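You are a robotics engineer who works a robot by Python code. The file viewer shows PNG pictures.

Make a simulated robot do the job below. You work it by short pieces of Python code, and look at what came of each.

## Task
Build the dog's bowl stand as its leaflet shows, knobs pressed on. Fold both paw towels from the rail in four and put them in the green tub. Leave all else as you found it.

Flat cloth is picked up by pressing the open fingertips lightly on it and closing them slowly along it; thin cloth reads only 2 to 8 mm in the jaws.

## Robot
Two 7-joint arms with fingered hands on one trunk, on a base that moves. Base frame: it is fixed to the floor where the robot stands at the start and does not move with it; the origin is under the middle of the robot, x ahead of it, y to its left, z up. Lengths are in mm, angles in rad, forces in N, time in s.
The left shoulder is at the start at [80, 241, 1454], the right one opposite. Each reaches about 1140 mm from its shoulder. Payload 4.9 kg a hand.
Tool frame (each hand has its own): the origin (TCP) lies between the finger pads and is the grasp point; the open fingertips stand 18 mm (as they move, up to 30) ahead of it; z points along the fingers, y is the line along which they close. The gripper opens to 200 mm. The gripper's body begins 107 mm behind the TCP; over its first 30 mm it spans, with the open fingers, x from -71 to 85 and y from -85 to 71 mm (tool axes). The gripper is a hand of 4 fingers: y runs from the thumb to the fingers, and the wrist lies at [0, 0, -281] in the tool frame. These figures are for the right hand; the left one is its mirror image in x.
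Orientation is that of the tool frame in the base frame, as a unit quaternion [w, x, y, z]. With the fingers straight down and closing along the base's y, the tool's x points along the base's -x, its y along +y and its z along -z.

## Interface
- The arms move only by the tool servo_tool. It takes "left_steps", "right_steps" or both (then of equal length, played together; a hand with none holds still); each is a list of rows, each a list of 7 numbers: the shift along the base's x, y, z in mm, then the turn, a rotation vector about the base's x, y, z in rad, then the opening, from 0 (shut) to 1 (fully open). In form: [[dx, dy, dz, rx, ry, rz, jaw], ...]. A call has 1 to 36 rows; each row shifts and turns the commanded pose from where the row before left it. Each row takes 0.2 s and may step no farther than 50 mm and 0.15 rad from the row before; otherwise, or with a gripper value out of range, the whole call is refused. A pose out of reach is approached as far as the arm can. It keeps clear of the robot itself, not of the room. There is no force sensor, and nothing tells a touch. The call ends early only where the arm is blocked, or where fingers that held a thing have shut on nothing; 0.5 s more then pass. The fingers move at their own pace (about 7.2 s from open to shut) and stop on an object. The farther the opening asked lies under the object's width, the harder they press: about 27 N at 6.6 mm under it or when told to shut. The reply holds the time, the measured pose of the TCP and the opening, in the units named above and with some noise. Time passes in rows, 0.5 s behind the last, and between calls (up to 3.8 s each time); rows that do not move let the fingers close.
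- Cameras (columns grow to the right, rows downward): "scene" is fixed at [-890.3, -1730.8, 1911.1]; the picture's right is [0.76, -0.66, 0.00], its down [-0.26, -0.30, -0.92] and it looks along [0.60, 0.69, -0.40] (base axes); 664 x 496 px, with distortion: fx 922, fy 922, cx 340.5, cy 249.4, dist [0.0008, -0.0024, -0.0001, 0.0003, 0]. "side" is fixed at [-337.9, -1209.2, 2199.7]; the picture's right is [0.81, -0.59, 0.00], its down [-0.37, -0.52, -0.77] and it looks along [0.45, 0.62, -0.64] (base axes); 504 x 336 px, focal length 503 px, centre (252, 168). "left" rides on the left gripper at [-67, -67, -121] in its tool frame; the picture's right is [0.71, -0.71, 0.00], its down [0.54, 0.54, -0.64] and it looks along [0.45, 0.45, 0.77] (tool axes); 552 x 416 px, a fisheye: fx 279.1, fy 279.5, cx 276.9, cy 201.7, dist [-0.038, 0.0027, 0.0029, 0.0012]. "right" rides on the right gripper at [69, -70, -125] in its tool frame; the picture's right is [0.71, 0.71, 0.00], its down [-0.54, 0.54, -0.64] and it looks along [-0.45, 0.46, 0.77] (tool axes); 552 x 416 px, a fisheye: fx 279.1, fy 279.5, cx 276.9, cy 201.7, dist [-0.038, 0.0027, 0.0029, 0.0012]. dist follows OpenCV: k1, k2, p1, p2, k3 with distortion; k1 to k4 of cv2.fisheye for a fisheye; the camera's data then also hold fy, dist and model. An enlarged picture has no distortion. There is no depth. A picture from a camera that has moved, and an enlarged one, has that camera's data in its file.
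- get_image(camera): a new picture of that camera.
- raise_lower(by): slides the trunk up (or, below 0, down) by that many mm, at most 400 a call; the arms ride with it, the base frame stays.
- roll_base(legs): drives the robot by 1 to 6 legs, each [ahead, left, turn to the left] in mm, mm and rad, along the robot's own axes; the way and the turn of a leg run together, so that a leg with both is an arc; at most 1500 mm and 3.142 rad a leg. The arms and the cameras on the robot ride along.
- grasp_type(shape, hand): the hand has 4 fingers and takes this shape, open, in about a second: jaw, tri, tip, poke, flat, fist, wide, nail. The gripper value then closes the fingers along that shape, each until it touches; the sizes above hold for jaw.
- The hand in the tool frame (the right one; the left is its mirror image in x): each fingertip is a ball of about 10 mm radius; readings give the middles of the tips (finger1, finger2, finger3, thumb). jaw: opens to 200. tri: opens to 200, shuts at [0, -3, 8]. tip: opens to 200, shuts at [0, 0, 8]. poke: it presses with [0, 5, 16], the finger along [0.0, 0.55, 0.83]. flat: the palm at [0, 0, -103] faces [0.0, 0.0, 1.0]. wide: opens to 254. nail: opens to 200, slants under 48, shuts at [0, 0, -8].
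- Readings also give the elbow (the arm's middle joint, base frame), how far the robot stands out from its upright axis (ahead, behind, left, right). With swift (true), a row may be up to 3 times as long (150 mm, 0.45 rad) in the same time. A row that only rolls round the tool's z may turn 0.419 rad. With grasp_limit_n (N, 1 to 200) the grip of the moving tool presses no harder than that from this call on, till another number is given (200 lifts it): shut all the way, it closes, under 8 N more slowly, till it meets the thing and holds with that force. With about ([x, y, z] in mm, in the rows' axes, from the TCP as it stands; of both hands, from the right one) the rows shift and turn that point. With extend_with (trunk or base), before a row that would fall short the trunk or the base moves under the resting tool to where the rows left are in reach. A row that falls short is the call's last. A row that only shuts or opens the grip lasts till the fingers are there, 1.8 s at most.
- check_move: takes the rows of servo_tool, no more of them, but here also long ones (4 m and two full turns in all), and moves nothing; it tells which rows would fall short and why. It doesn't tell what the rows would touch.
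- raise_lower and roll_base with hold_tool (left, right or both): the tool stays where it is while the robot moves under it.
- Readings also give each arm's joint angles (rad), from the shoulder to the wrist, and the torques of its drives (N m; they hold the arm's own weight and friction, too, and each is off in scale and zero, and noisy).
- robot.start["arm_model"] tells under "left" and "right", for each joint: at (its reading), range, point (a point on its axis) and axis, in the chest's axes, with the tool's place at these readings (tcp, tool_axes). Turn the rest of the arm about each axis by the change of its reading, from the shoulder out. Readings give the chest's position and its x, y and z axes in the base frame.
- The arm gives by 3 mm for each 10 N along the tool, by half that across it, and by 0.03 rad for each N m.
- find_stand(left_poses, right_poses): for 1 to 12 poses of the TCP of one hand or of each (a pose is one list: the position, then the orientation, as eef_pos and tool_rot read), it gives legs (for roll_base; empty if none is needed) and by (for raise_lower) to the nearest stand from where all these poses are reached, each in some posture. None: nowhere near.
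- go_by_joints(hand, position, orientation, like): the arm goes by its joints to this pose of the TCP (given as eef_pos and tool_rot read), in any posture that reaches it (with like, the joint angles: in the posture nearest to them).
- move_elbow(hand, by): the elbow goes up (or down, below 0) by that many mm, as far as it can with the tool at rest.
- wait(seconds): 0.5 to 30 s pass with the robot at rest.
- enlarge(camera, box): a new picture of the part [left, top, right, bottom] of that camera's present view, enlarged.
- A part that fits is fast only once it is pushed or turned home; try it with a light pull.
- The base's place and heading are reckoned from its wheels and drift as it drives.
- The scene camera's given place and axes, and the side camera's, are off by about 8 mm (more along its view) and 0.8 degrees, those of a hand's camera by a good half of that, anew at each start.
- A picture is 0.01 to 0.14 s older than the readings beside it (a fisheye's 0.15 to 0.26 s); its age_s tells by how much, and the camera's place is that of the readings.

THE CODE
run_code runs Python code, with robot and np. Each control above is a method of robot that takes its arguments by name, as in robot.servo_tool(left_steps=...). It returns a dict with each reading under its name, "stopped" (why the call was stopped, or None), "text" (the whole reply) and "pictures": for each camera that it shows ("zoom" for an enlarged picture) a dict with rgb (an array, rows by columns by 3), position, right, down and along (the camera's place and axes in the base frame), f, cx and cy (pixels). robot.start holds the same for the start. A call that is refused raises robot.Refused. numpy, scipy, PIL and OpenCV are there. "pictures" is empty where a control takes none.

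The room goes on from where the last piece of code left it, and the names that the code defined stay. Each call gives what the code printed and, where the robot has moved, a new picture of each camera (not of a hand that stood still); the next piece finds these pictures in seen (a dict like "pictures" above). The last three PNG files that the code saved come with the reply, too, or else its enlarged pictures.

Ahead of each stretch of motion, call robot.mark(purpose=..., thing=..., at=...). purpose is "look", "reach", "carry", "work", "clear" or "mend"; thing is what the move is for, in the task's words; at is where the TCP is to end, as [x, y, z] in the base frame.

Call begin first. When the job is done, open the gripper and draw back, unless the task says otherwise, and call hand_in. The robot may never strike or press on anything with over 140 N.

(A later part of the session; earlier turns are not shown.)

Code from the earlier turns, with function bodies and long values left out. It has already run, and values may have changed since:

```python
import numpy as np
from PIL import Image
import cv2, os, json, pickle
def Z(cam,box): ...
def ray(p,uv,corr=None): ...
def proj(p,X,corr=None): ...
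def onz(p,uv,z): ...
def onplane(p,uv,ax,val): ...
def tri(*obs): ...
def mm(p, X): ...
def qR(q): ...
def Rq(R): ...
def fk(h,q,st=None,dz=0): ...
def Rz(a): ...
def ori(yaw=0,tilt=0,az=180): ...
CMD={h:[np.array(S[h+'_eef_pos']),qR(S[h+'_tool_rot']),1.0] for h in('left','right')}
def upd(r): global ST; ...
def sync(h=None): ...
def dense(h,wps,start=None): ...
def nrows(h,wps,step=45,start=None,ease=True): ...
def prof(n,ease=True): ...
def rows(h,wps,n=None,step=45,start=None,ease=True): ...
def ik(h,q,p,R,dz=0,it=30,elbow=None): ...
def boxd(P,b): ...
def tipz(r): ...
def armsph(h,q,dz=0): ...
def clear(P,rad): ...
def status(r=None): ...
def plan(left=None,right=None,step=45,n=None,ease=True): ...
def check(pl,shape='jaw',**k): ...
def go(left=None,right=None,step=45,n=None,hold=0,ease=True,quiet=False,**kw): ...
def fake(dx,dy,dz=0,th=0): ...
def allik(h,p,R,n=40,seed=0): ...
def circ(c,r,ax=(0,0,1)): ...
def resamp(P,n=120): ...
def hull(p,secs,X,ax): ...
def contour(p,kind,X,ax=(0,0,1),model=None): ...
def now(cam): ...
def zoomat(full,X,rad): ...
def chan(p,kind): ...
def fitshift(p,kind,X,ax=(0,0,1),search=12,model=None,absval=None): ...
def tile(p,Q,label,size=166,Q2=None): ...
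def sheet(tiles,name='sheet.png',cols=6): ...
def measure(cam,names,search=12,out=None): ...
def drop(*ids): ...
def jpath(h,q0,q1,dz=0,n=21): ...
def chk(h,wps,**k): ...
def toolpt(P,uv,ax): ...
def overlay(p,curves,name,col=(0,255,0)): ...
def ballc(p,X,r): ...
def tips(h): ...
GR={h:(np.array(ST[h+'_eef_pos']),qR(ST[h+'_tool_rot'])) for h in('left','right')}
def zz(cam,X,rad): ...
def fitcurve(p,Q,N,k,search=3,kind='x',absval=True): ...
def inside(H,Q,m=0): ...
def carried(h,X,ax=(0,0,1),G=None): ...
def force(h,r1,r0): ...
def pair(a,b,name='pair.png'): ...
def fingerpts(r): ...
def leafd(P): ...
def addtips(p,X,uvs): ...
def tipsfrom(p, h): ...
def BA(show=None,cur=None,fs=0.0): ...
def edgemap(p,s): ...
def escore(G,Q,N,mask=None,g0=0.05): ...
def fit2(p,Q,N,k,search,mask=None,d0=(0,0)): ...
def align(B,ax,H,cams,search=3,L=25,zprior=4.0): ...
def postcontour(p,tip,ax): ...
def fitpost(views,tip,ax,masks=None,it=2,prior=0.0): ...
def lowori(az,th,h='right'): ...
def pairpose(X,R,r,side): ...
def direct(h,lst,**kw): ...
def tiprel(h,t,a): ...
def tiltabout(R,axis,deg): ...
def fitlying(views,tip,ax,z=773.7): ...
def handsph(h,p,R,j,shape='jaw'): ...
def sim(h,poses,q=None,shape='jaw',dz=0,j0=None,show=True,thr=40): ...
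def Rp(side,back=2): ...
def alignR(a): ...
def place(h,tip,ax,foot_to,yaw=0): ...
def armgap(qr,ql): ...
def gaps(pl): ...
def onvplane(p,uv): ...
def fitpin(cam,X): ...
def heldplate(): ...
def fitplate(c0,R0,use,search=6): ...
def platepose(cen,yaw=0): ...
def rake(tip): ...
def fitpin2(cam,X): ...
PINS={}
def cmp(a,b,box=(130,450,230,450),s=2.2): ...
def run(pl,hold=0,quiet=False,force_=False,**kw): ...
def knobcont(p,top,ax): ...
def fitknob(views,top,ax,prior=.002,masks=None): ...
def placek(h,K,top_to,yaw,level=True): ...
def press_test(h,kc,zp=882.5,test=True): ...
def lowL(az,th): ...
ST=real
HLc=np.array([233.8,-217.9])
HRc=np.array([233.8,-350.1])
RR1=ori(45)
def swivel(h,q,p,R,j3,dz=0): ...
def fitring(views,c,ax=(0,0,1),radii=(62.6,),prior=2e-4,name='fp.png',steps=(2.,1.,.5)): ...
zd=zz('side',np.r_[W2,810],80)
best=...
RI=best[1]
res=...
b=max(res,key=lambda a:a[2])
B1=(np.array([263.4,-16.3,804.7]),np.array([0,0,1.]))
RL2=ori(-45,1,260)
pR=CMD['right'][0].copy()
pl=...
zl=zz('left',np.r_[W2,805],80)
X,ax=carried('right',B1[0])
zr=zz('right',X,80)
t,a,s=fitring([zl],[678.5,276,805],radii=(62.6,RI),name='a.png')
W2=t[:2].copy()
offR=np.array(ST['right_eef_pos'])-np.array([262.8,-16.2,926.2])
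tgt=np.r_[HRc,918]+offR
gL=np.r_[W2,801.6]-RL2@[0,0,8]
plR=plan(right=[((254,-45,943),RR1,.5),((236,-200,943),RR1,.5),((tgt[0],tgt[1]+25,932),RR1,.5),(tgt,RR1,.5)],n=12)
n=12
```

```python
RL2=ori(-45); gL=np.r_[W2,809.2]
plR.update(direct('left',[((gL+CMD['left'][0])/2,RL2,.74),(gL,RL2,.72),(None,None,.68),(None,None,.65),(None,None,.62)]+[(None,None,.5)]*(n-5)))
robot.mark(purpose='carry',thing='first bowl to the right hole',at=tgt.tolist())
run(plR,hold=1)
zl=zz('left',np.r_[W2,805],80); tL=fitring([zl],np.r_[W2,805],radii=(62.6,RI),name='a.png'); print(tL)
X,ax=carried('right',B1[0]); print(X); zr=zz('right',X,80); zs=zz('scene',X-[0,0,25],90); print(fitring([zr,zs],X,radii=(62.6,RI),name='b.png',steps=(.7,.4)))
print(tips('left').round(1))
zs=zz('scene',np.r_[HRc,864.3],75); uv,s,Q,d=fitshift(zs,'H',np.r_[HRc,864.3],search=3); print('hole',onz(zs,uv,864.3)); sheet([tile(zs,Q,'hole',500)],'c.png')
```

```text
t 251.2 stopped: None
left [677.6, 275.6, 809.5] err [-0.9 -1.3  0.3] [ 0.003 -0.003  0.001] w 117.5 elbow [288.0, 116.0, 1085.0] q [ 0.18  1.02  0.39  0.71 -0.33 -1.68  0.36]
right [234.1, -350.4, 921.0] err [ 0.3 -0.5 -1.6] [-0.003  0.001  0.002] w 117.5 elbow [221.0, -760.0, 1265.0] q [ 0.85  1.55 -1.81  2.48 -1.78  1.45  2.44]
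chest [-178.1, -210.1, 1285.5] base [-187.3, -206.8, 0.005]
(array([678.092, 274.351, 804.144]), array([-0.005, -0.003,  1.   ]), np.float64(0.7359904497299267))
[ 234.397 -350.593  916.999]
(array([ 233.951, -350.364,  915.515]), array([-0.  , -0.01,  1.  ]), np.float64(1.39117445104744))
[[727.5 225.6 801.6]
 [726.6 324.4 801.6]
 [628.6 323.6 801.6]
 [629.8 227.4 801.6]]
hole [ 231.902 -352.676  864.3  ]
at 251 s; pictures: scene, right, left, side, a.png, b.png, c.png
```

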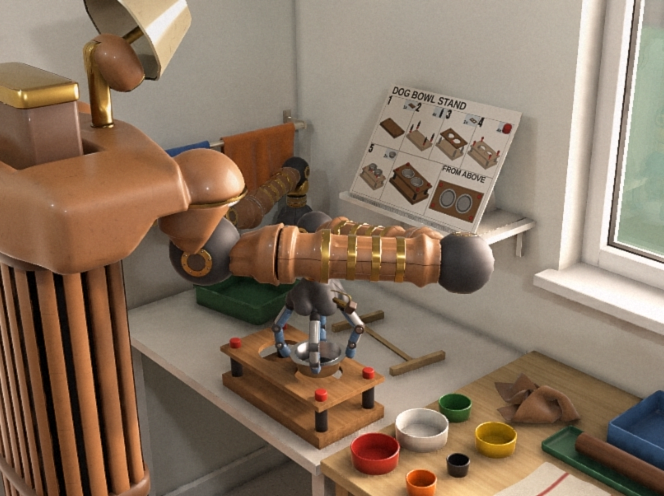

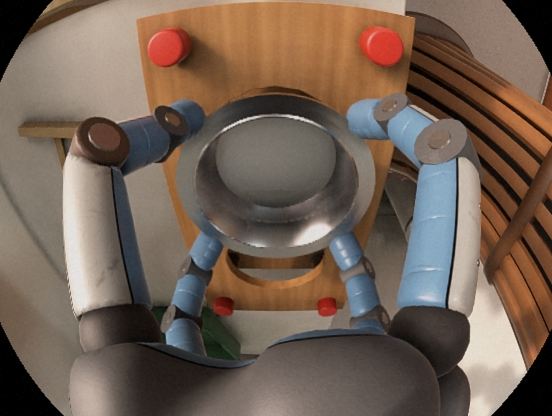

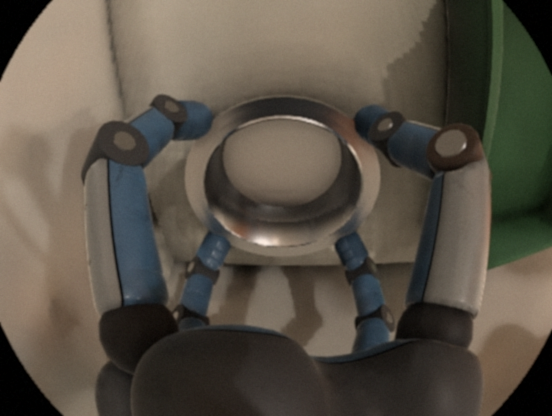

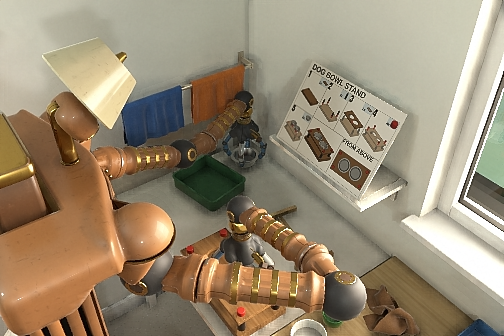

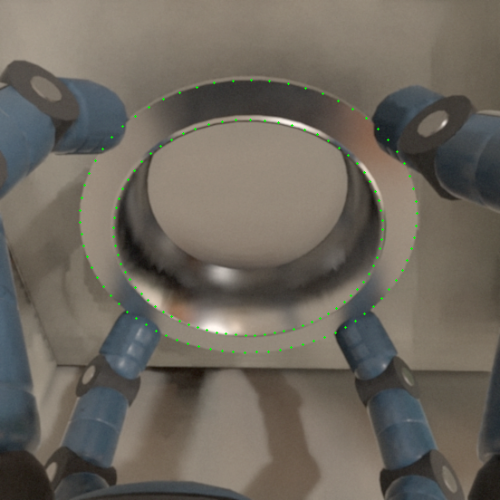

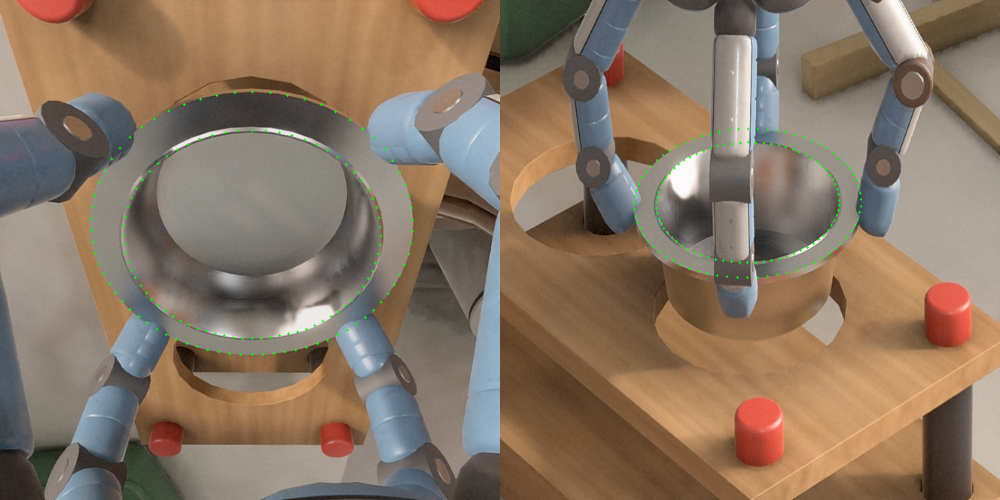

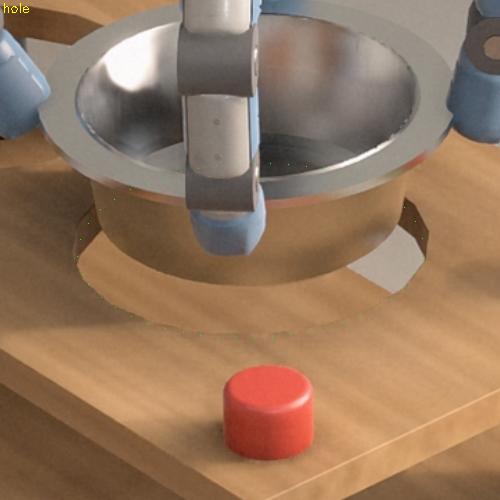

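```python
GR['left']=(np.array(ST['left_eef_pos']),qR(ST['left_tool_rot'])); B2=(np.array([678.1,274.8,804.3]),np.array([0,0,1.]))
full=now('right')
ks={}
for n_ in('NR','FR'):
    X=np.r_[PINS[n_][:2],880]; zr=zoomat(full,X-[0,0,8],28); zs=zz('scene',X-[0,0,8],30)
    t,a=fitknob([zr,zs],X,[0,0,1],prior=.005); print(n_,t.round(1),a.round(2))
for n_ in('NL','FL'):
    X=np.r_[PINS[n_][:2],880]; zs=zz('scene',X-[0,0,8],30); zr=zoomat(full,X-[0,0,8],28)
    t,a=fitknob([zr,zs],X,[0,0,1],prior=.005); print(n_,t.round(1),a.round(2))
z=zoomat(full,np.r_[HRc+[0,-40],864.3],55); im=z['rgb'].copy()
for q in proj(z,circ(np.r_[HRc,864.3],52.4)): cv2.circle(im,(int(round(q[0])),int(round(q[1]))),1,(0,255,0),-1)
Image.fromarray(im).save('a.png')
```

```text
NR [ 166.4 -438.9  880.9] [-0.01 -0.01  1.  ]
FR [ 303.5 -438.1  880.5] [ 0.01 -0.01  1.  ]
NL [ 165.6 -128.7  881.8] [ 0.   -0.08  1.  ]
FL [ 302.2 -128.6  881.7] [-0.02 -0.09  1.  ]
at 251 s; pictures: fp.png, a.png
```

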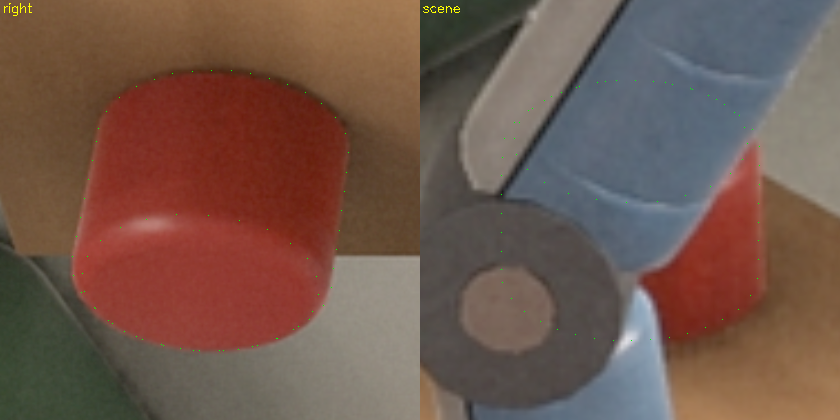

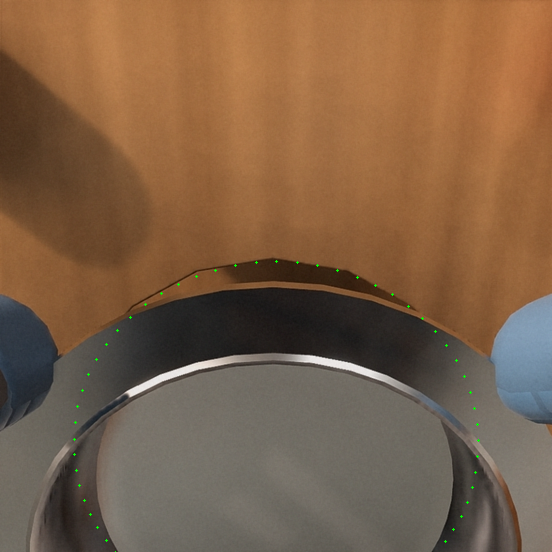

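```python
pR=CMD['right'][0].copy(); pR[0]+=.2; r0=dict(ST)
robot.mark(purpose='carry',thing='first bowl into the right hole',at=[pR[0],pR[1],884])
pl=direct('right',[((pR[0],pR[1],z),None,.5) for z in(917,911,904,897,891,886,884)])
pl.update(plan(left=[((676,268,822),RL2,.5),((660,225,838),RL2,.5),((648,200,846),RL2,.5)],n=7))
check(pl); run(pl,hold=1); print(force('right',ST,r0).round(1))
X,ax=carried('right',B1[0]); print(X); zr=zz('right',X,80); zs=zz('scene',X,90); print(fitring([zr,zs],X,radii=(62.6,RI),name='b.png',steps=(.7,.4)))
```

```text
right 7 rows; ikerr 0.0002 q [ 0.85  1.49 -1.9   2.46 -1.88  1.43  2.43] elbow [ 219. -756. 1239.] 
  hand {'post1': (21, 6), 'post3': (22, 6), 'top': (1, 6)} arm {}
left 7 rows; ikerr 0.0003 q [-0.    0.9   0.46  1.07 -0.38 -1.89  0.36] elbow [ 268.   51. 1035.] 
  hand {'table': (38, 0), 'rail': (11, 0), 'tub2': (29, 6)} arm {'rail': (6, 0)}
every row is in reach
left fingertips at the last pose, as now bent (base frame): [[697.0, 150.0, 838.0], [696.0, 248.0, 838.0], [598.0, 247.0, 837.0], [599.0, 151.0, 838.0]]
right fingertips at the last pose, as now bent (base frame): [[186.0, -398.0, 874.0], [185.0, -302.0, 874.0], [284.0, -301.0, 874.0], [282.0, -398.0, 875.0]]
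t 253.8 stopped: None
left [647.3, 199.3, 845.8] err [-0.7 -0.7 -0.2] [-0.002  0.001  0.001] w 117.5 elbow [265.0, 57.0, 1032.0] q [ 0.03  0.88  0.4   1.08 -0.32 -1.9   0.39]
right [234.6, -350.4, 883.9] err [ 0.6 -0.5 -0.1] [0.002 0.001 0.   ] w 117.5 elbow [219.0, -759.0, 1241.0] q [ 0.85  1.5  -1.9   2.46 -1.88  1.42  2.43]
chest [-178.6, -210.4, 1285.5] base [-187.3, -206.8, 0.005]
[2.8 1.6 3.5]
[ 234.898 -350.575  879.899]
(array([ 234.495, -350.511,  878.907]), array([ 0.003, -0.016,  1.   ]), np.float64(1.4507390555951192))
at 254 s; pictures: scene, right, left, side, b.png
```

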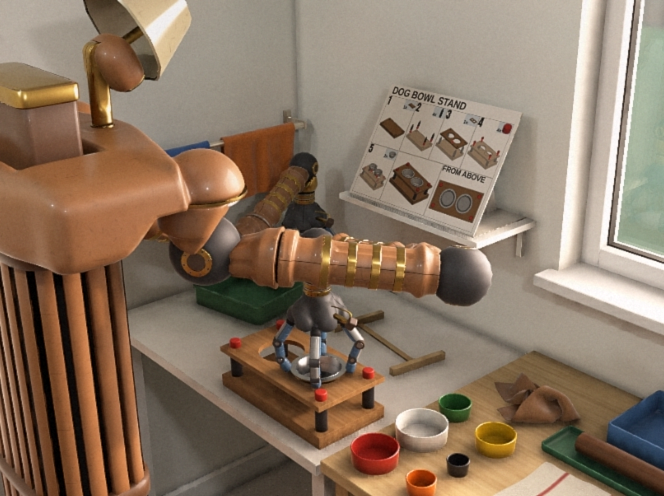

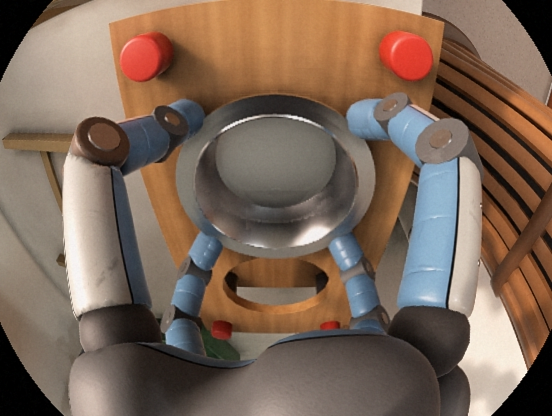

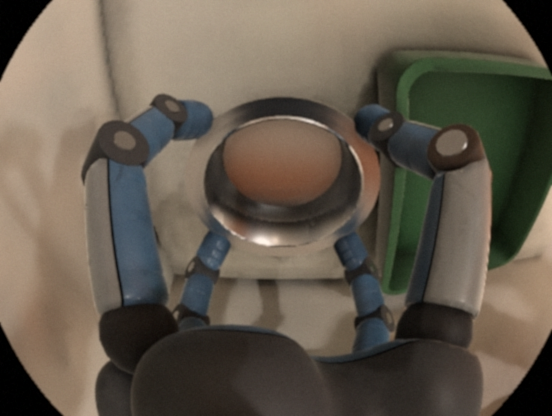

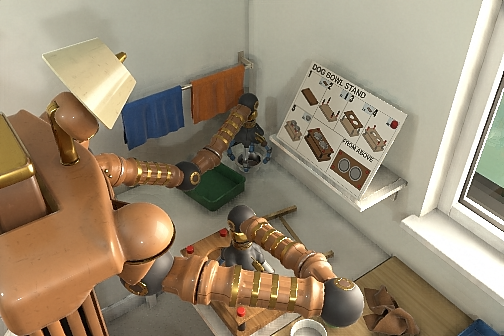

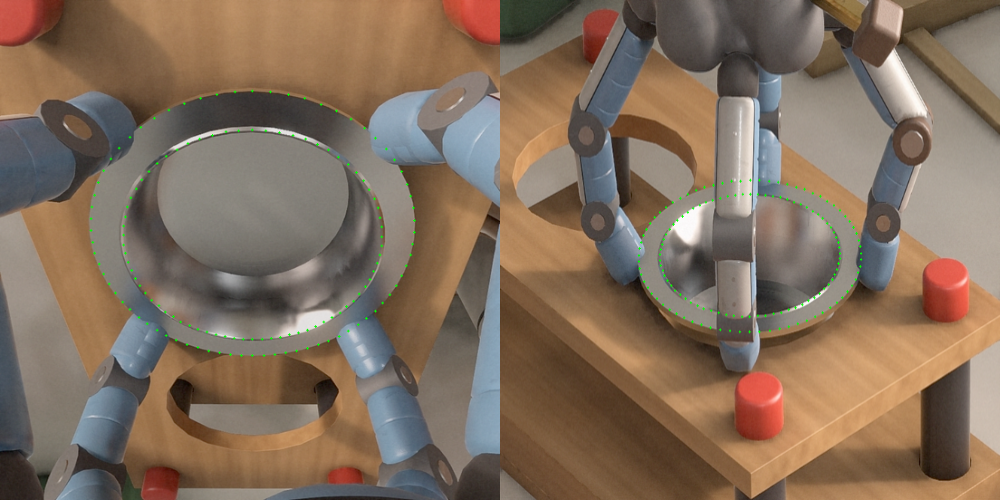

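```python
robot.mark(purpose='clear',thing='first bowl',at=[234,-350,984])
run(direct('right',[(None,None,.60),(None,None,.62),(None,None,.64),(None,None,.67)]),quiet=True)
zr=zz('right',np.r_[HRc,868],80); zs=zz('scene',np.r_[HRc,868],90); t=fitring([zr,zs],np.r_[HRc,867.5],radii=(62.6,RI),name='b.png',steps=(1,.5)); print(t)
if abs(t[0][2]-867.3)<2.5:
    robot.mark(purpose='carry',thing='second bowl',at=[648,200,946])
    upd(robot.raise_lower(by=100)); sync(); status()
    upd(robot.raise_lower(by=200,hold_tool='left')); sync(); status()
```

```text
(array([ 234.347, -351.293,  868.513]), array([-0.003, -0.009,  1.   ]), np.float64(1.517206065949645))
t 257.5 stopped: None
left [647.4, 199.6, 945.0] err [0. 0. 0.] [0. 0. 0.] w 117.5 elbow [264.0, 59.0, 1130.0] q [ 0.04  0.88  0.38  1.08 -0.31 -1.91  0.4 ]
right [234.9, -350.3, 981.4] err [0. 0. 0.] [0. 0. 0.] w 134.5 elbow [221.0, -757.0, 1339.0] q [ 0.84  1.5  -1.9   2.45 -1.88  1.42  2.43]
chest [-177.6, -210.5, 1384.3] base [-187.3, -206.8, 0.005]
t 261.0 stopped: None
left [648.2, 199.6, 944.8] err [0. 0. 0.] [0. 0. 0.] w 117.5 elbow [255.0, 82.0, 1322.0] q [ 0.1   0.86  0.4   0.62 -0.3  -1.44  0.46]
right [234.1, -350.4, 1181.8] err [0. 0. 0.] [0. 0. 0.] w 134.5 elbow [220.0, -758.0, 1538.0] q [ 0.84  1.5  -1.9   2.46 -1.88  1.42  2.44]
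chest [-176.9, -210.4, 1585.3] base [-187.3, -206.8, 0.005]
at 261 s; pictures: scene, right, left, side, b.png
```

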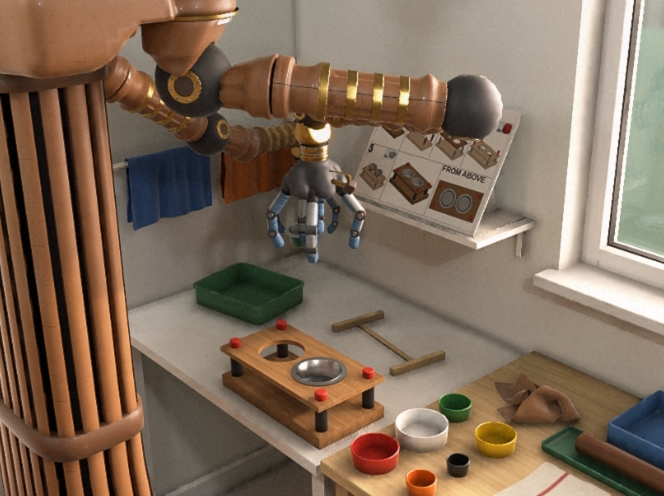

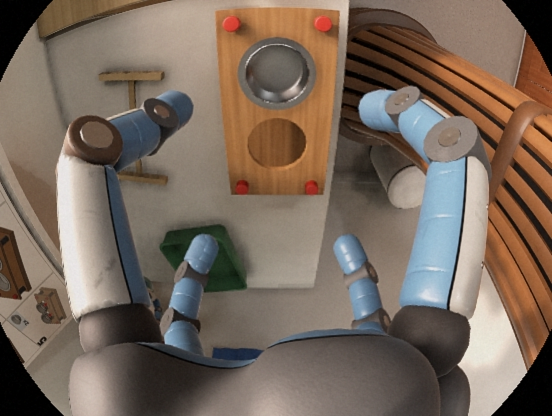

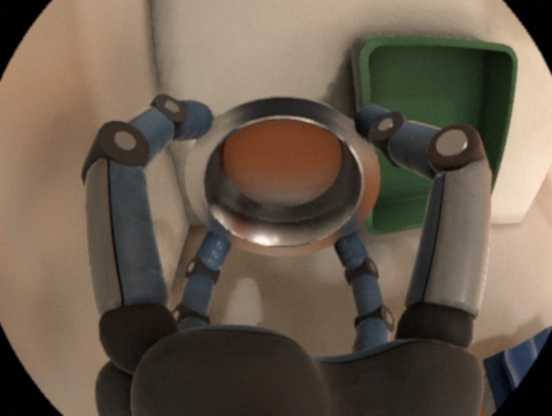

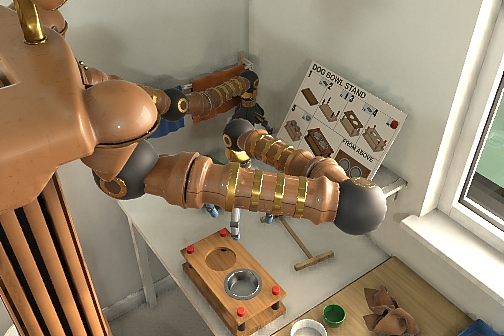

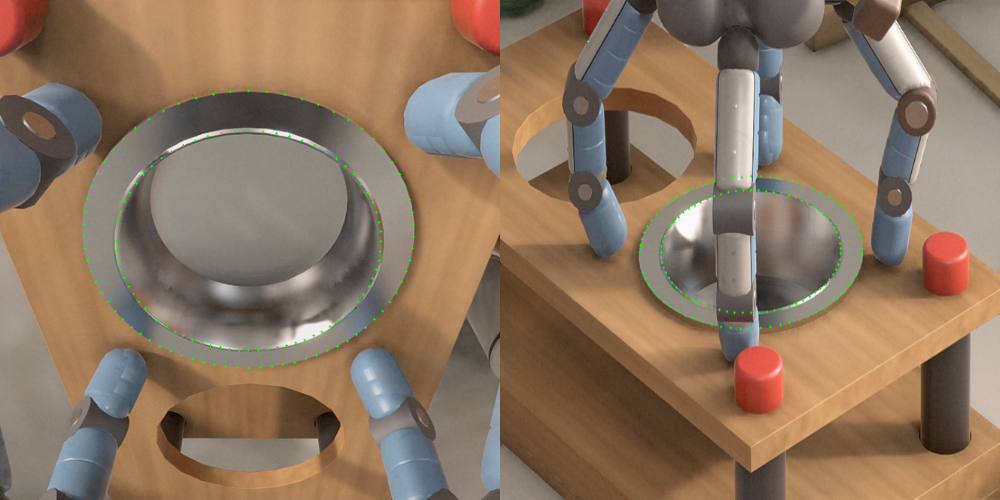

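```python
X,ax=carried('left',B2[0]); zl=zz('left',X,80); t=fitring([zl],X,radii=(62.6,RI),name='a.png',steps=(1,.5)); print(X,t)
offL=np.array(ST['left_eef_pos'])-(t[0]*.6+X*.4)
tgt=np.r_[HLc+[.3,0],919]+offL
pl=plan(left=[((545,110,944),RL2,.5),((380,-70,944),RL2,.5),((262,-190,938),RL2,.5),(tgt,RL2,.5)],right=[((310,-400,1195),RR1,.35)],n=16)
check(pl); gaps(pl)
```

```text
[648.678 198.775 939.602] (array([648.459, 198.348, 939.612]), array([0.002, 0.005, 1.   ]), np.float64(0.7526884564276678))
left 16 rows; ikerr 0.0002 q [-0.82 -0.08  0.17  1.92  0.01 -1.84  1.44] elbow [ -95.   34. 1136.] 
  hand {'shelf': (34, 2)} arm {}
right 16 rows; ikerr 0.0001 q [ 0.94  1.57 -1.86  2.3  -1.77  1.35  2.18] elbow [ 194. -785. 1575.] 
  hand {} arm {}
every row is in reach
left fingertips at the last pose, as now bent (base frame): [[282.0, -266.0, 917.0], [282.0, -168.0, 917.0], [184.0, -168.0, 917.0], [185.0, -265.0, 917.0]]
right fingertips at the last pose, as now bent (base frame): [[256.0, -454.0, 1187.0], [256.0, -346.0, 1187.0], [365.0, -344.0, 1188.0], [365.0, -454.0, 1188.0]]
arm gap [307, 280, 264, 260, 264, 268, 265, 247, 215, 184, 158, 137, 122, 106, 90, 85]
at 261 s; pictures: scene, side, a.png
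```

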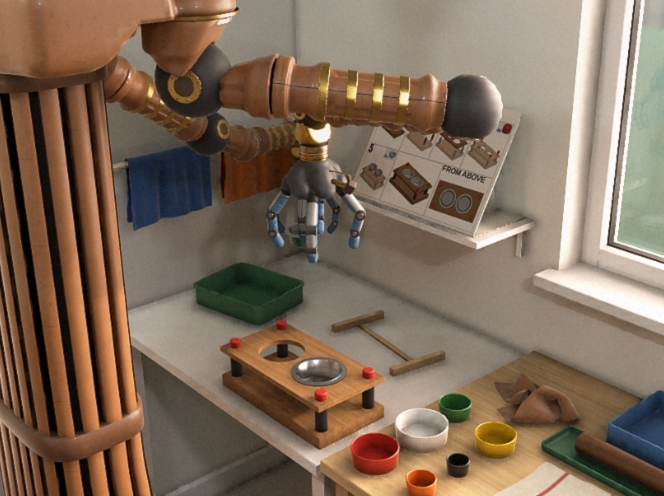

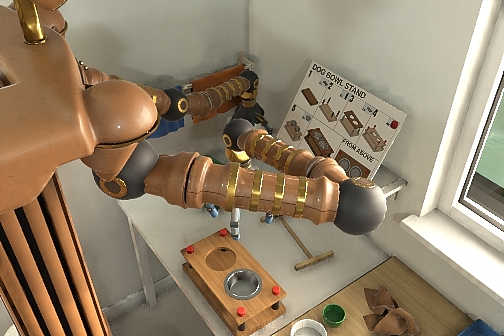

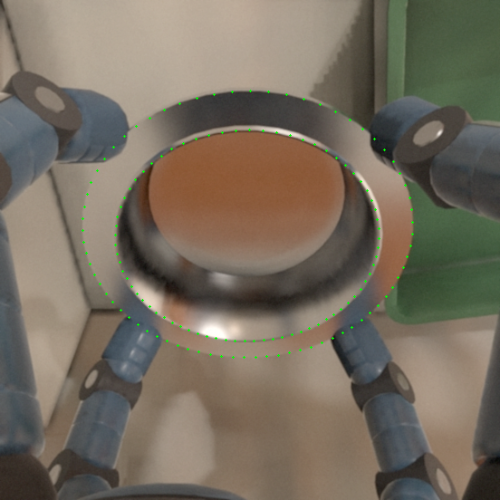

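```python
robot.mark(purpose='carry',thing='second bowl to the left hole',at=tgt.tolist())
run(pl,hold=1)
X,ax=carried('left',B2[0]); print(X); zl=zz('left',X,80); zs=zz('scene',X-[0,0,25],90); zd=zz('side',X-[0,0,25],90); print(fitring([zl,zs],X,radii=(62.6,RI),name='b.png',steps=(.7,.4)))
full=now('left')
z=zoomat(full,np.r_[HLc+[0,-40],864.3],70); im=z['rgb'].copy()
for q in np.vstack([proj(z,circ(np.r_[HLc,864.3],52.4)),proj(z,circ(np.r_[234.3,-351.2,868.3],62.6))]): cv2.circle(im,(int(round(q[0])),int(round(q[1]))),1,(0,255,0),-1)
Image.fromarray(im).save('a.png')
```

```text
t 265.4 stopped: None
left [232.9, -216.4, 925.5] err [-0.9  0.4  1.3] [-0.001 -0.002  0.001] w 117.5 elbow [-99.0, 30.1, 1136.0] q [-0.73 -0.08  0.09  1.92  0.01 -1.84  1.43]
right [310.4, -399.9, 1195.2] err [0.4 0.1 0.2] [-0.002 -0.001  0.   ] w 70.4 elbow [193.0, -787.0, 1565.0] q [ 0.93  1.55 -1.85  2.3  -1.78  1.38  2.17]
chest [-179.8, -212.3, 1585.1] base [-187.3, -206.8, 0.005]
[ 233.392 -217.219  920.302]
(array([ 233.012, -217.068,  918.944]), array([ 0.004, -0.005,  1.   ]), np.float64(1.3568775371025503))
at 265 s; pictures: scene, right, left, side, b.png, a.png
```

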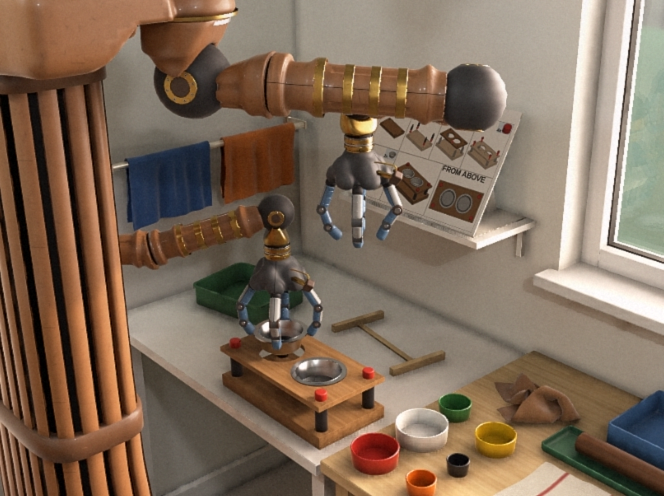

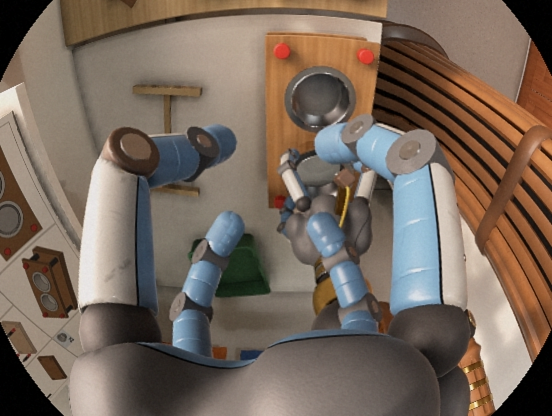

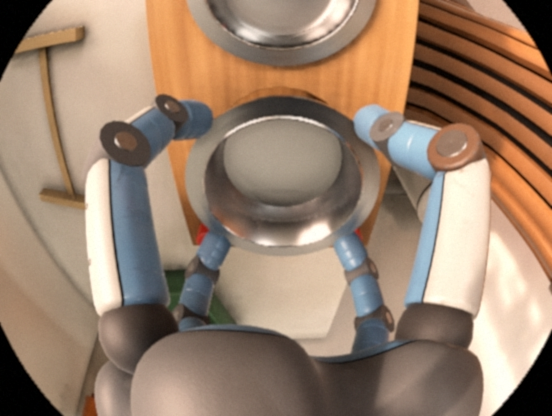

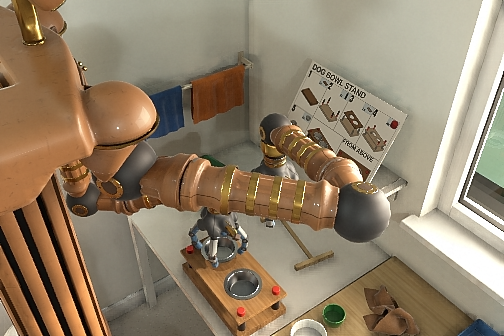

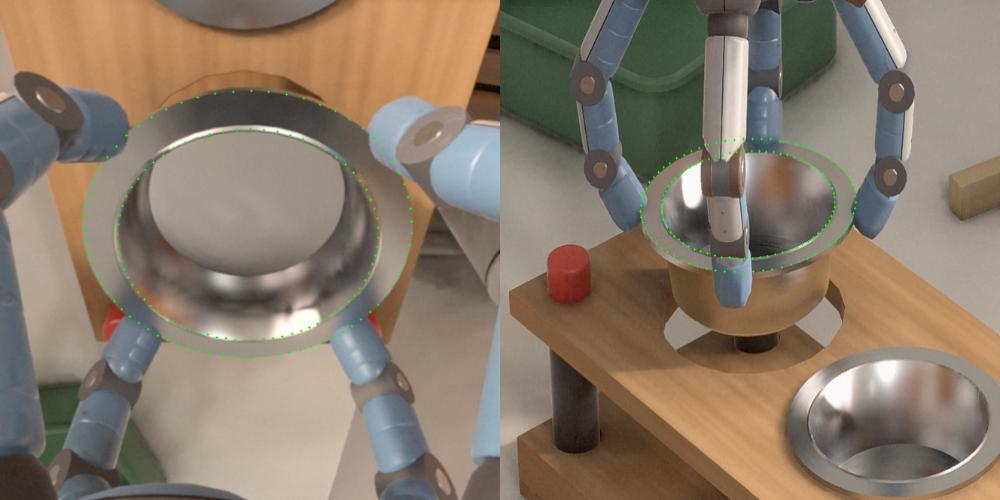

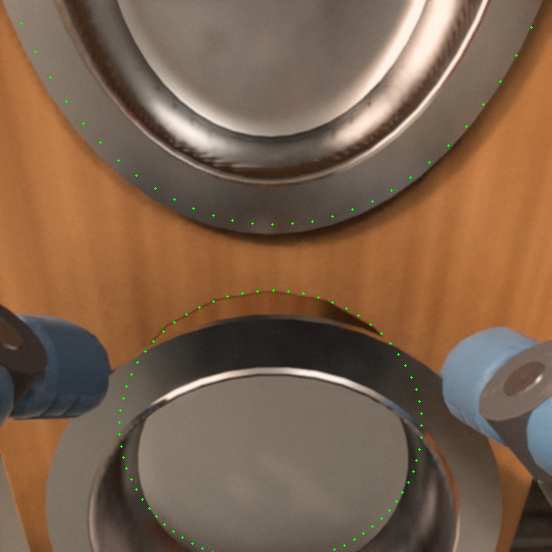

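```python
pL=CMD['left'][0].copy(); pL[:2]+=[.6,-.5]; r0=dict(ST)
robot.mark(purpose='carry',thing='second bowl into the left hole',at=[pL[0],pL[1],884])
run(direct('left',[((pL[0],pL[1],z),None,.5) for z in(919,912,905,898,891,886,883.8)]),hold=0); print(force('left',ST,r0).round(1))
if abs(ST['left_eef_pos'][2]-883.8)<2.5:
    robot.mark(purpose='clear',thing='second bowl',at=[pL[0],pL[1],920])
    run(direct('left',[(None,None,.60),(None,None,.62),(None,None,.64),(None,None,.67),((pL[0],pL[1],895),None,.67),((pL[0],pL[1],925),None,.67)]),hold=1)
zl=zz('left',np.r_[HLc,868],80); zs=zz('scene',np.r_[HLc,868],90); t=fitring([zl,zs],np.r_[HLc,868],radii=(62.6,RI),name='b.png',steps=(1,.5)); print(t)
z=Z('scene',[105,105,315,245]); Image.fromarray((255*(z['rgb']/255.)**.75).astype(np.uint8)).save('a.png')
```

```text
t 267.1 stopped: None
left [233.4, -217.5, 884.6] err [-1.  -0.2  0.8] [0.    0.    0.001] w 117.5 elbow [-102.0, 32.0, 1136.0] q [-0.72 -0.09  0.08  1.83  0.   -1.74  1.43]
right [310.2, -400.0, 1195.4] err [0.2 0.  0.4] [-0.002 -0.001  0.   ] w 70.4 elbow [193.0, -787.0, 1565.0] q [ 0.93  1.55 -1.85  2.3  -1.78  1.38  2.17]
chest [-179.9, -212.5, 1585.1] base [-187.3, -206.8, 0.005]
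[ 0.9 -0.1 -0.7]
t 269.5 stopped: None
left [233.2, -217.6, 925.6] err [-1.2 -0.3  0.6] [-0.001 -0.002  0.001] w 132.7 elbow [-98.0, 29.0, 1136.0] q [-0.71 -0.08  0.07  1.92  0.   -1.84  1.43]
right [310.1, -400.0, 1195.3] err [0.1 0.  0.3] [-0.002 -0.001  0.   ] w 70.4 elbow [193.0, -787.0, 1565.0] q [ 0.93  1.55 -1.85  2.3  -1.78  1.38  2.17]
chest [-180.0, -212.5, 1585.1] base [-187.3, -206.8, 0.005]
(array([ 233.301, -218.771,  867.91 ]), array([-0.001, -0.007,  1.   ]), np.float64(1.4671155557292361))
at 269 s; pictures: scene, left, side, b.png, a.png
```

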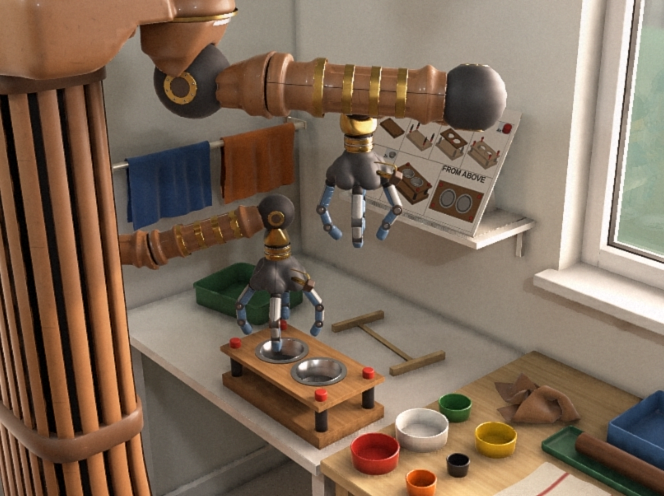

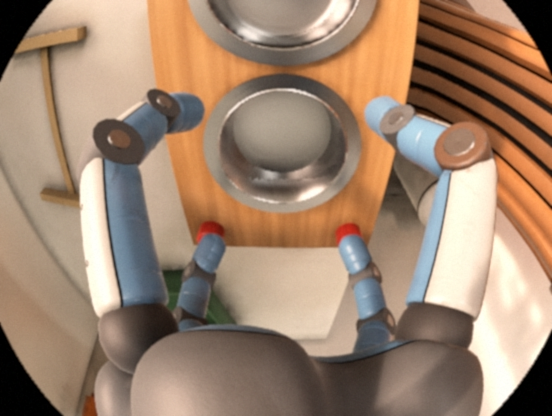

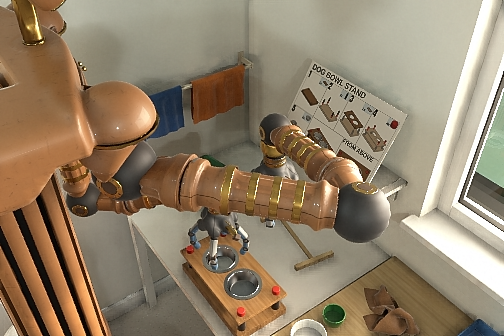

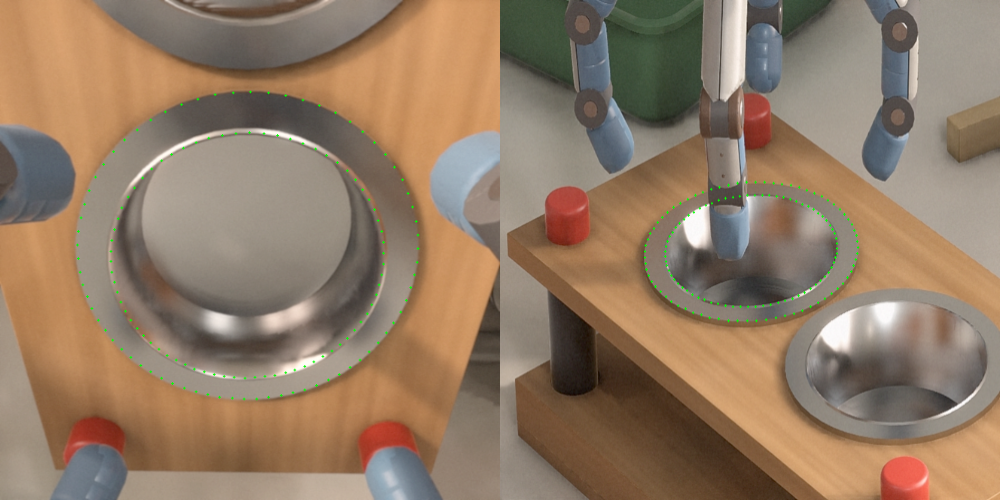

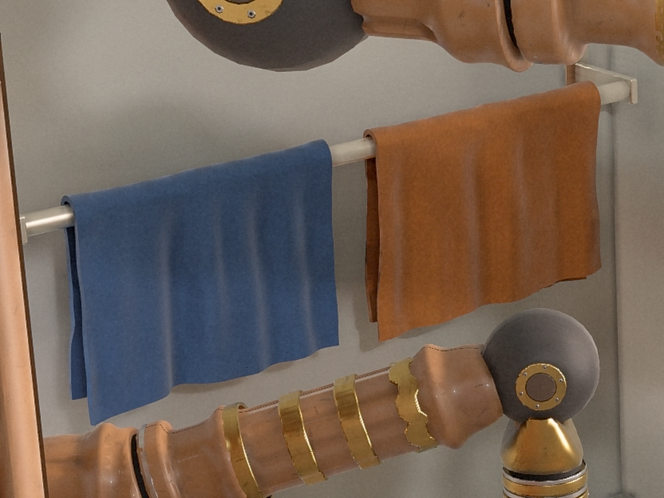

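```python
def sv(p,name,g=.7,grid=50):
    im=(255*(p['rgb']/255.)**g).astype(np.uint8).copy()
    if grid:
        H,W=im.shape[:2]
        for x in range(0,W,grid): cv2.line(im,(x,0),(x,6),(255,255,0),1); cv2.putText(im,str(x),(x+2,16),0,.33,(255,255,0),1)
        for y in range(0,H,grid): cv2.line(im,(0,y),(6,y),(255,255,0),1); cv2.putText(im,str(y),(8,y+4),0,.33,(255,255,0),1)
    if name: Image.fromarray(im).save(name)
    return im
SB=Z('scene',[108,134,224,232]); SO=Z('scene',[205,110,315,208]); DO=Z('side',[150,55,260,138])
sv(SB,'a.png'); sv(SO,'b.png'); sv(DO,'c.png'); print(SB['rgb'].shape,SO['rgb'].shape,DO['rgb'].shape)
```

```text
(498, 664, 3) (498, 664, 3) (336, 504, 3)
at 269 s; pictures: a.png, b.png, c.png
```

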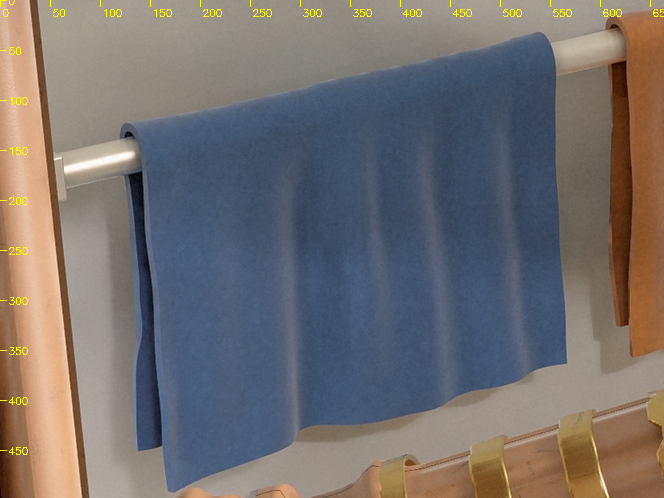

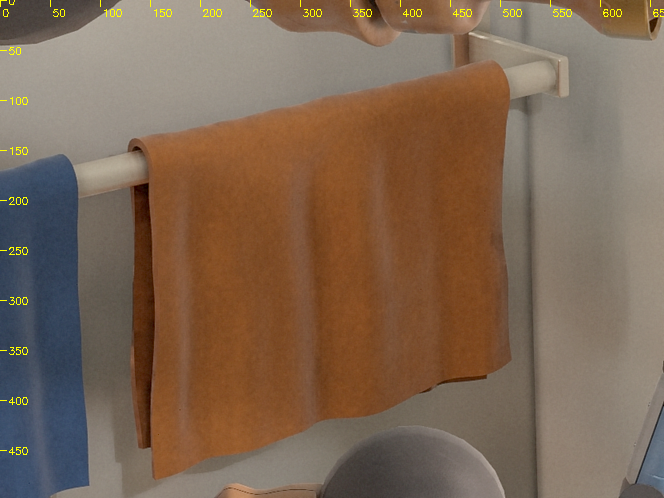

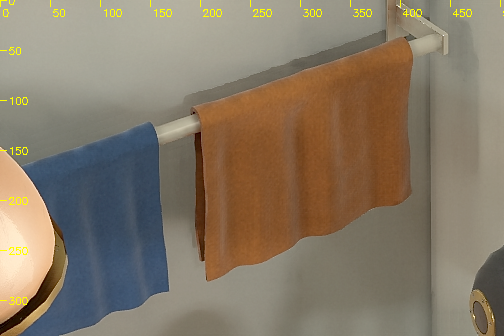

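```python
for n_,a,b in(('O top near',(137,138),(197,105)),('O top far',(493,61),(403,37)),('O fb near',(153,479),(206,281)),('O bb near',(139,449),(200,260)),('O fb far',(511,359),(411,196)),('brk top',(568,57),(448,33)),('brk bot',(568,96),(448,54)),('B top far',(67,154),(150,122)),('B fb far',(89,486),(168,291)),('rail at B',(78,181),(157,134))):
    X,e=tri((SO,a),(DO,b)); print(n_,X.round(1),e)
print(mm(SB,np.array([280,345,1200.])))
```

```text
O top near [ 478.9  350.8 1212.2] [0.6, 0.6]
O top far [ 718.5  343.7 1214. ] [1.0, 1.0]
O fb near [ 460.4  328.5 1025.5] [0.1, 0.1]
O bb near [ 468.1  352.4 1035.1] [0.1, 0.1]
O fb far [ 705.4  316.3 1043.4] [0.2, 0.2]
brk top [ 764.1  330.1 1210.6] [0.1, 0.1]
brk bot [ 762.5  328.4 1188. ] [0.3, 0.3]
B top far [ 423.1  338.4 1217.3] [1.6, 1.6]
B fb far [ 415.2  324.2 1033.7] [0.6, 0.6]
rail at B [ 430.6  341.2 1200.3] [1.7, 1.7]
0.5197782801344731
at 269 s; pictures: none, as the robot has not moved
```

```python
print('blue: top near',onplane(SB,(127,123),1,343).round(),'top far',onplane(SB,(540,32),1,343).round())
for n_,uv,y in(('fb near',(168,491),328),('bb near',(137,451),352),('fb far',(567,363),326),('fb mid',(300,430),332),('fb mid2',(400,416),332)): print('  ',n_,onplane(SB,uv,1,y).round())
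print('orange: top near',onplane(SO,(135,138),1,343).round(),'top far',onplane(SO,(493,61),1,343).round())
for n_,uv,y in(('fb near',(153,479),330),('bb near',(139,449),352),('fb far',(511,359),324),('bb far',(487,378),350),('fb mid',(320,421),332)): print('  ',n_,onplane(SO,uv,1,y).round())
S=now('scene'); b=np.array(ST['robot x, y, heading'][:2])
for uv in((110,90),(122,250),(131,340),(146,480),(148,430)):
    o,d=ray(S,uv); dd=d[:2]/np.linalg.norm(d[:2]); v=b-o[:2]; t=v@dd; print('column edge',uv,round(float(dd[0]*v[1]-dd[1]*v[0])),'z',round(o[2]+d[2]*t/np.linalg.norm(d[:2])))
ST0=Z('scene',[180,250,320,335]); sv(ST0,'a.png')
```

```text
blue: top near [ 177.  343. 1216.] top far [ 425.  343. 1215.]
   fb near [ 171.  328. 1022.]
   bb near [ 168.  352. 1038.]
   fb far [ 417.  326. 1033.]
   fb mid [ 253.  332. 1034.]
   fb mid2 [ 314.  332. 1026.]
orange: top near [ 472.  343. 1215.] top far [ 719.  343. 1214.]
   fb near [ 462.  330. 1025.]
   bb near [ 468.  352. 1035.]
   fb far [ 711.  324. 1040.]
   bb far [ 713.  350. 1022.]
   fb mid [ 578.  332. 1031.]
column edge (110, 90) 56 z 1537
column edge (122, 250) 47 z 1227
column edge (131, 340) 45 z 1032
column edge (146, 480) 45 z 694
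column edge (148, 430) 60 z 818
at 269 s; pictures: a.png
```

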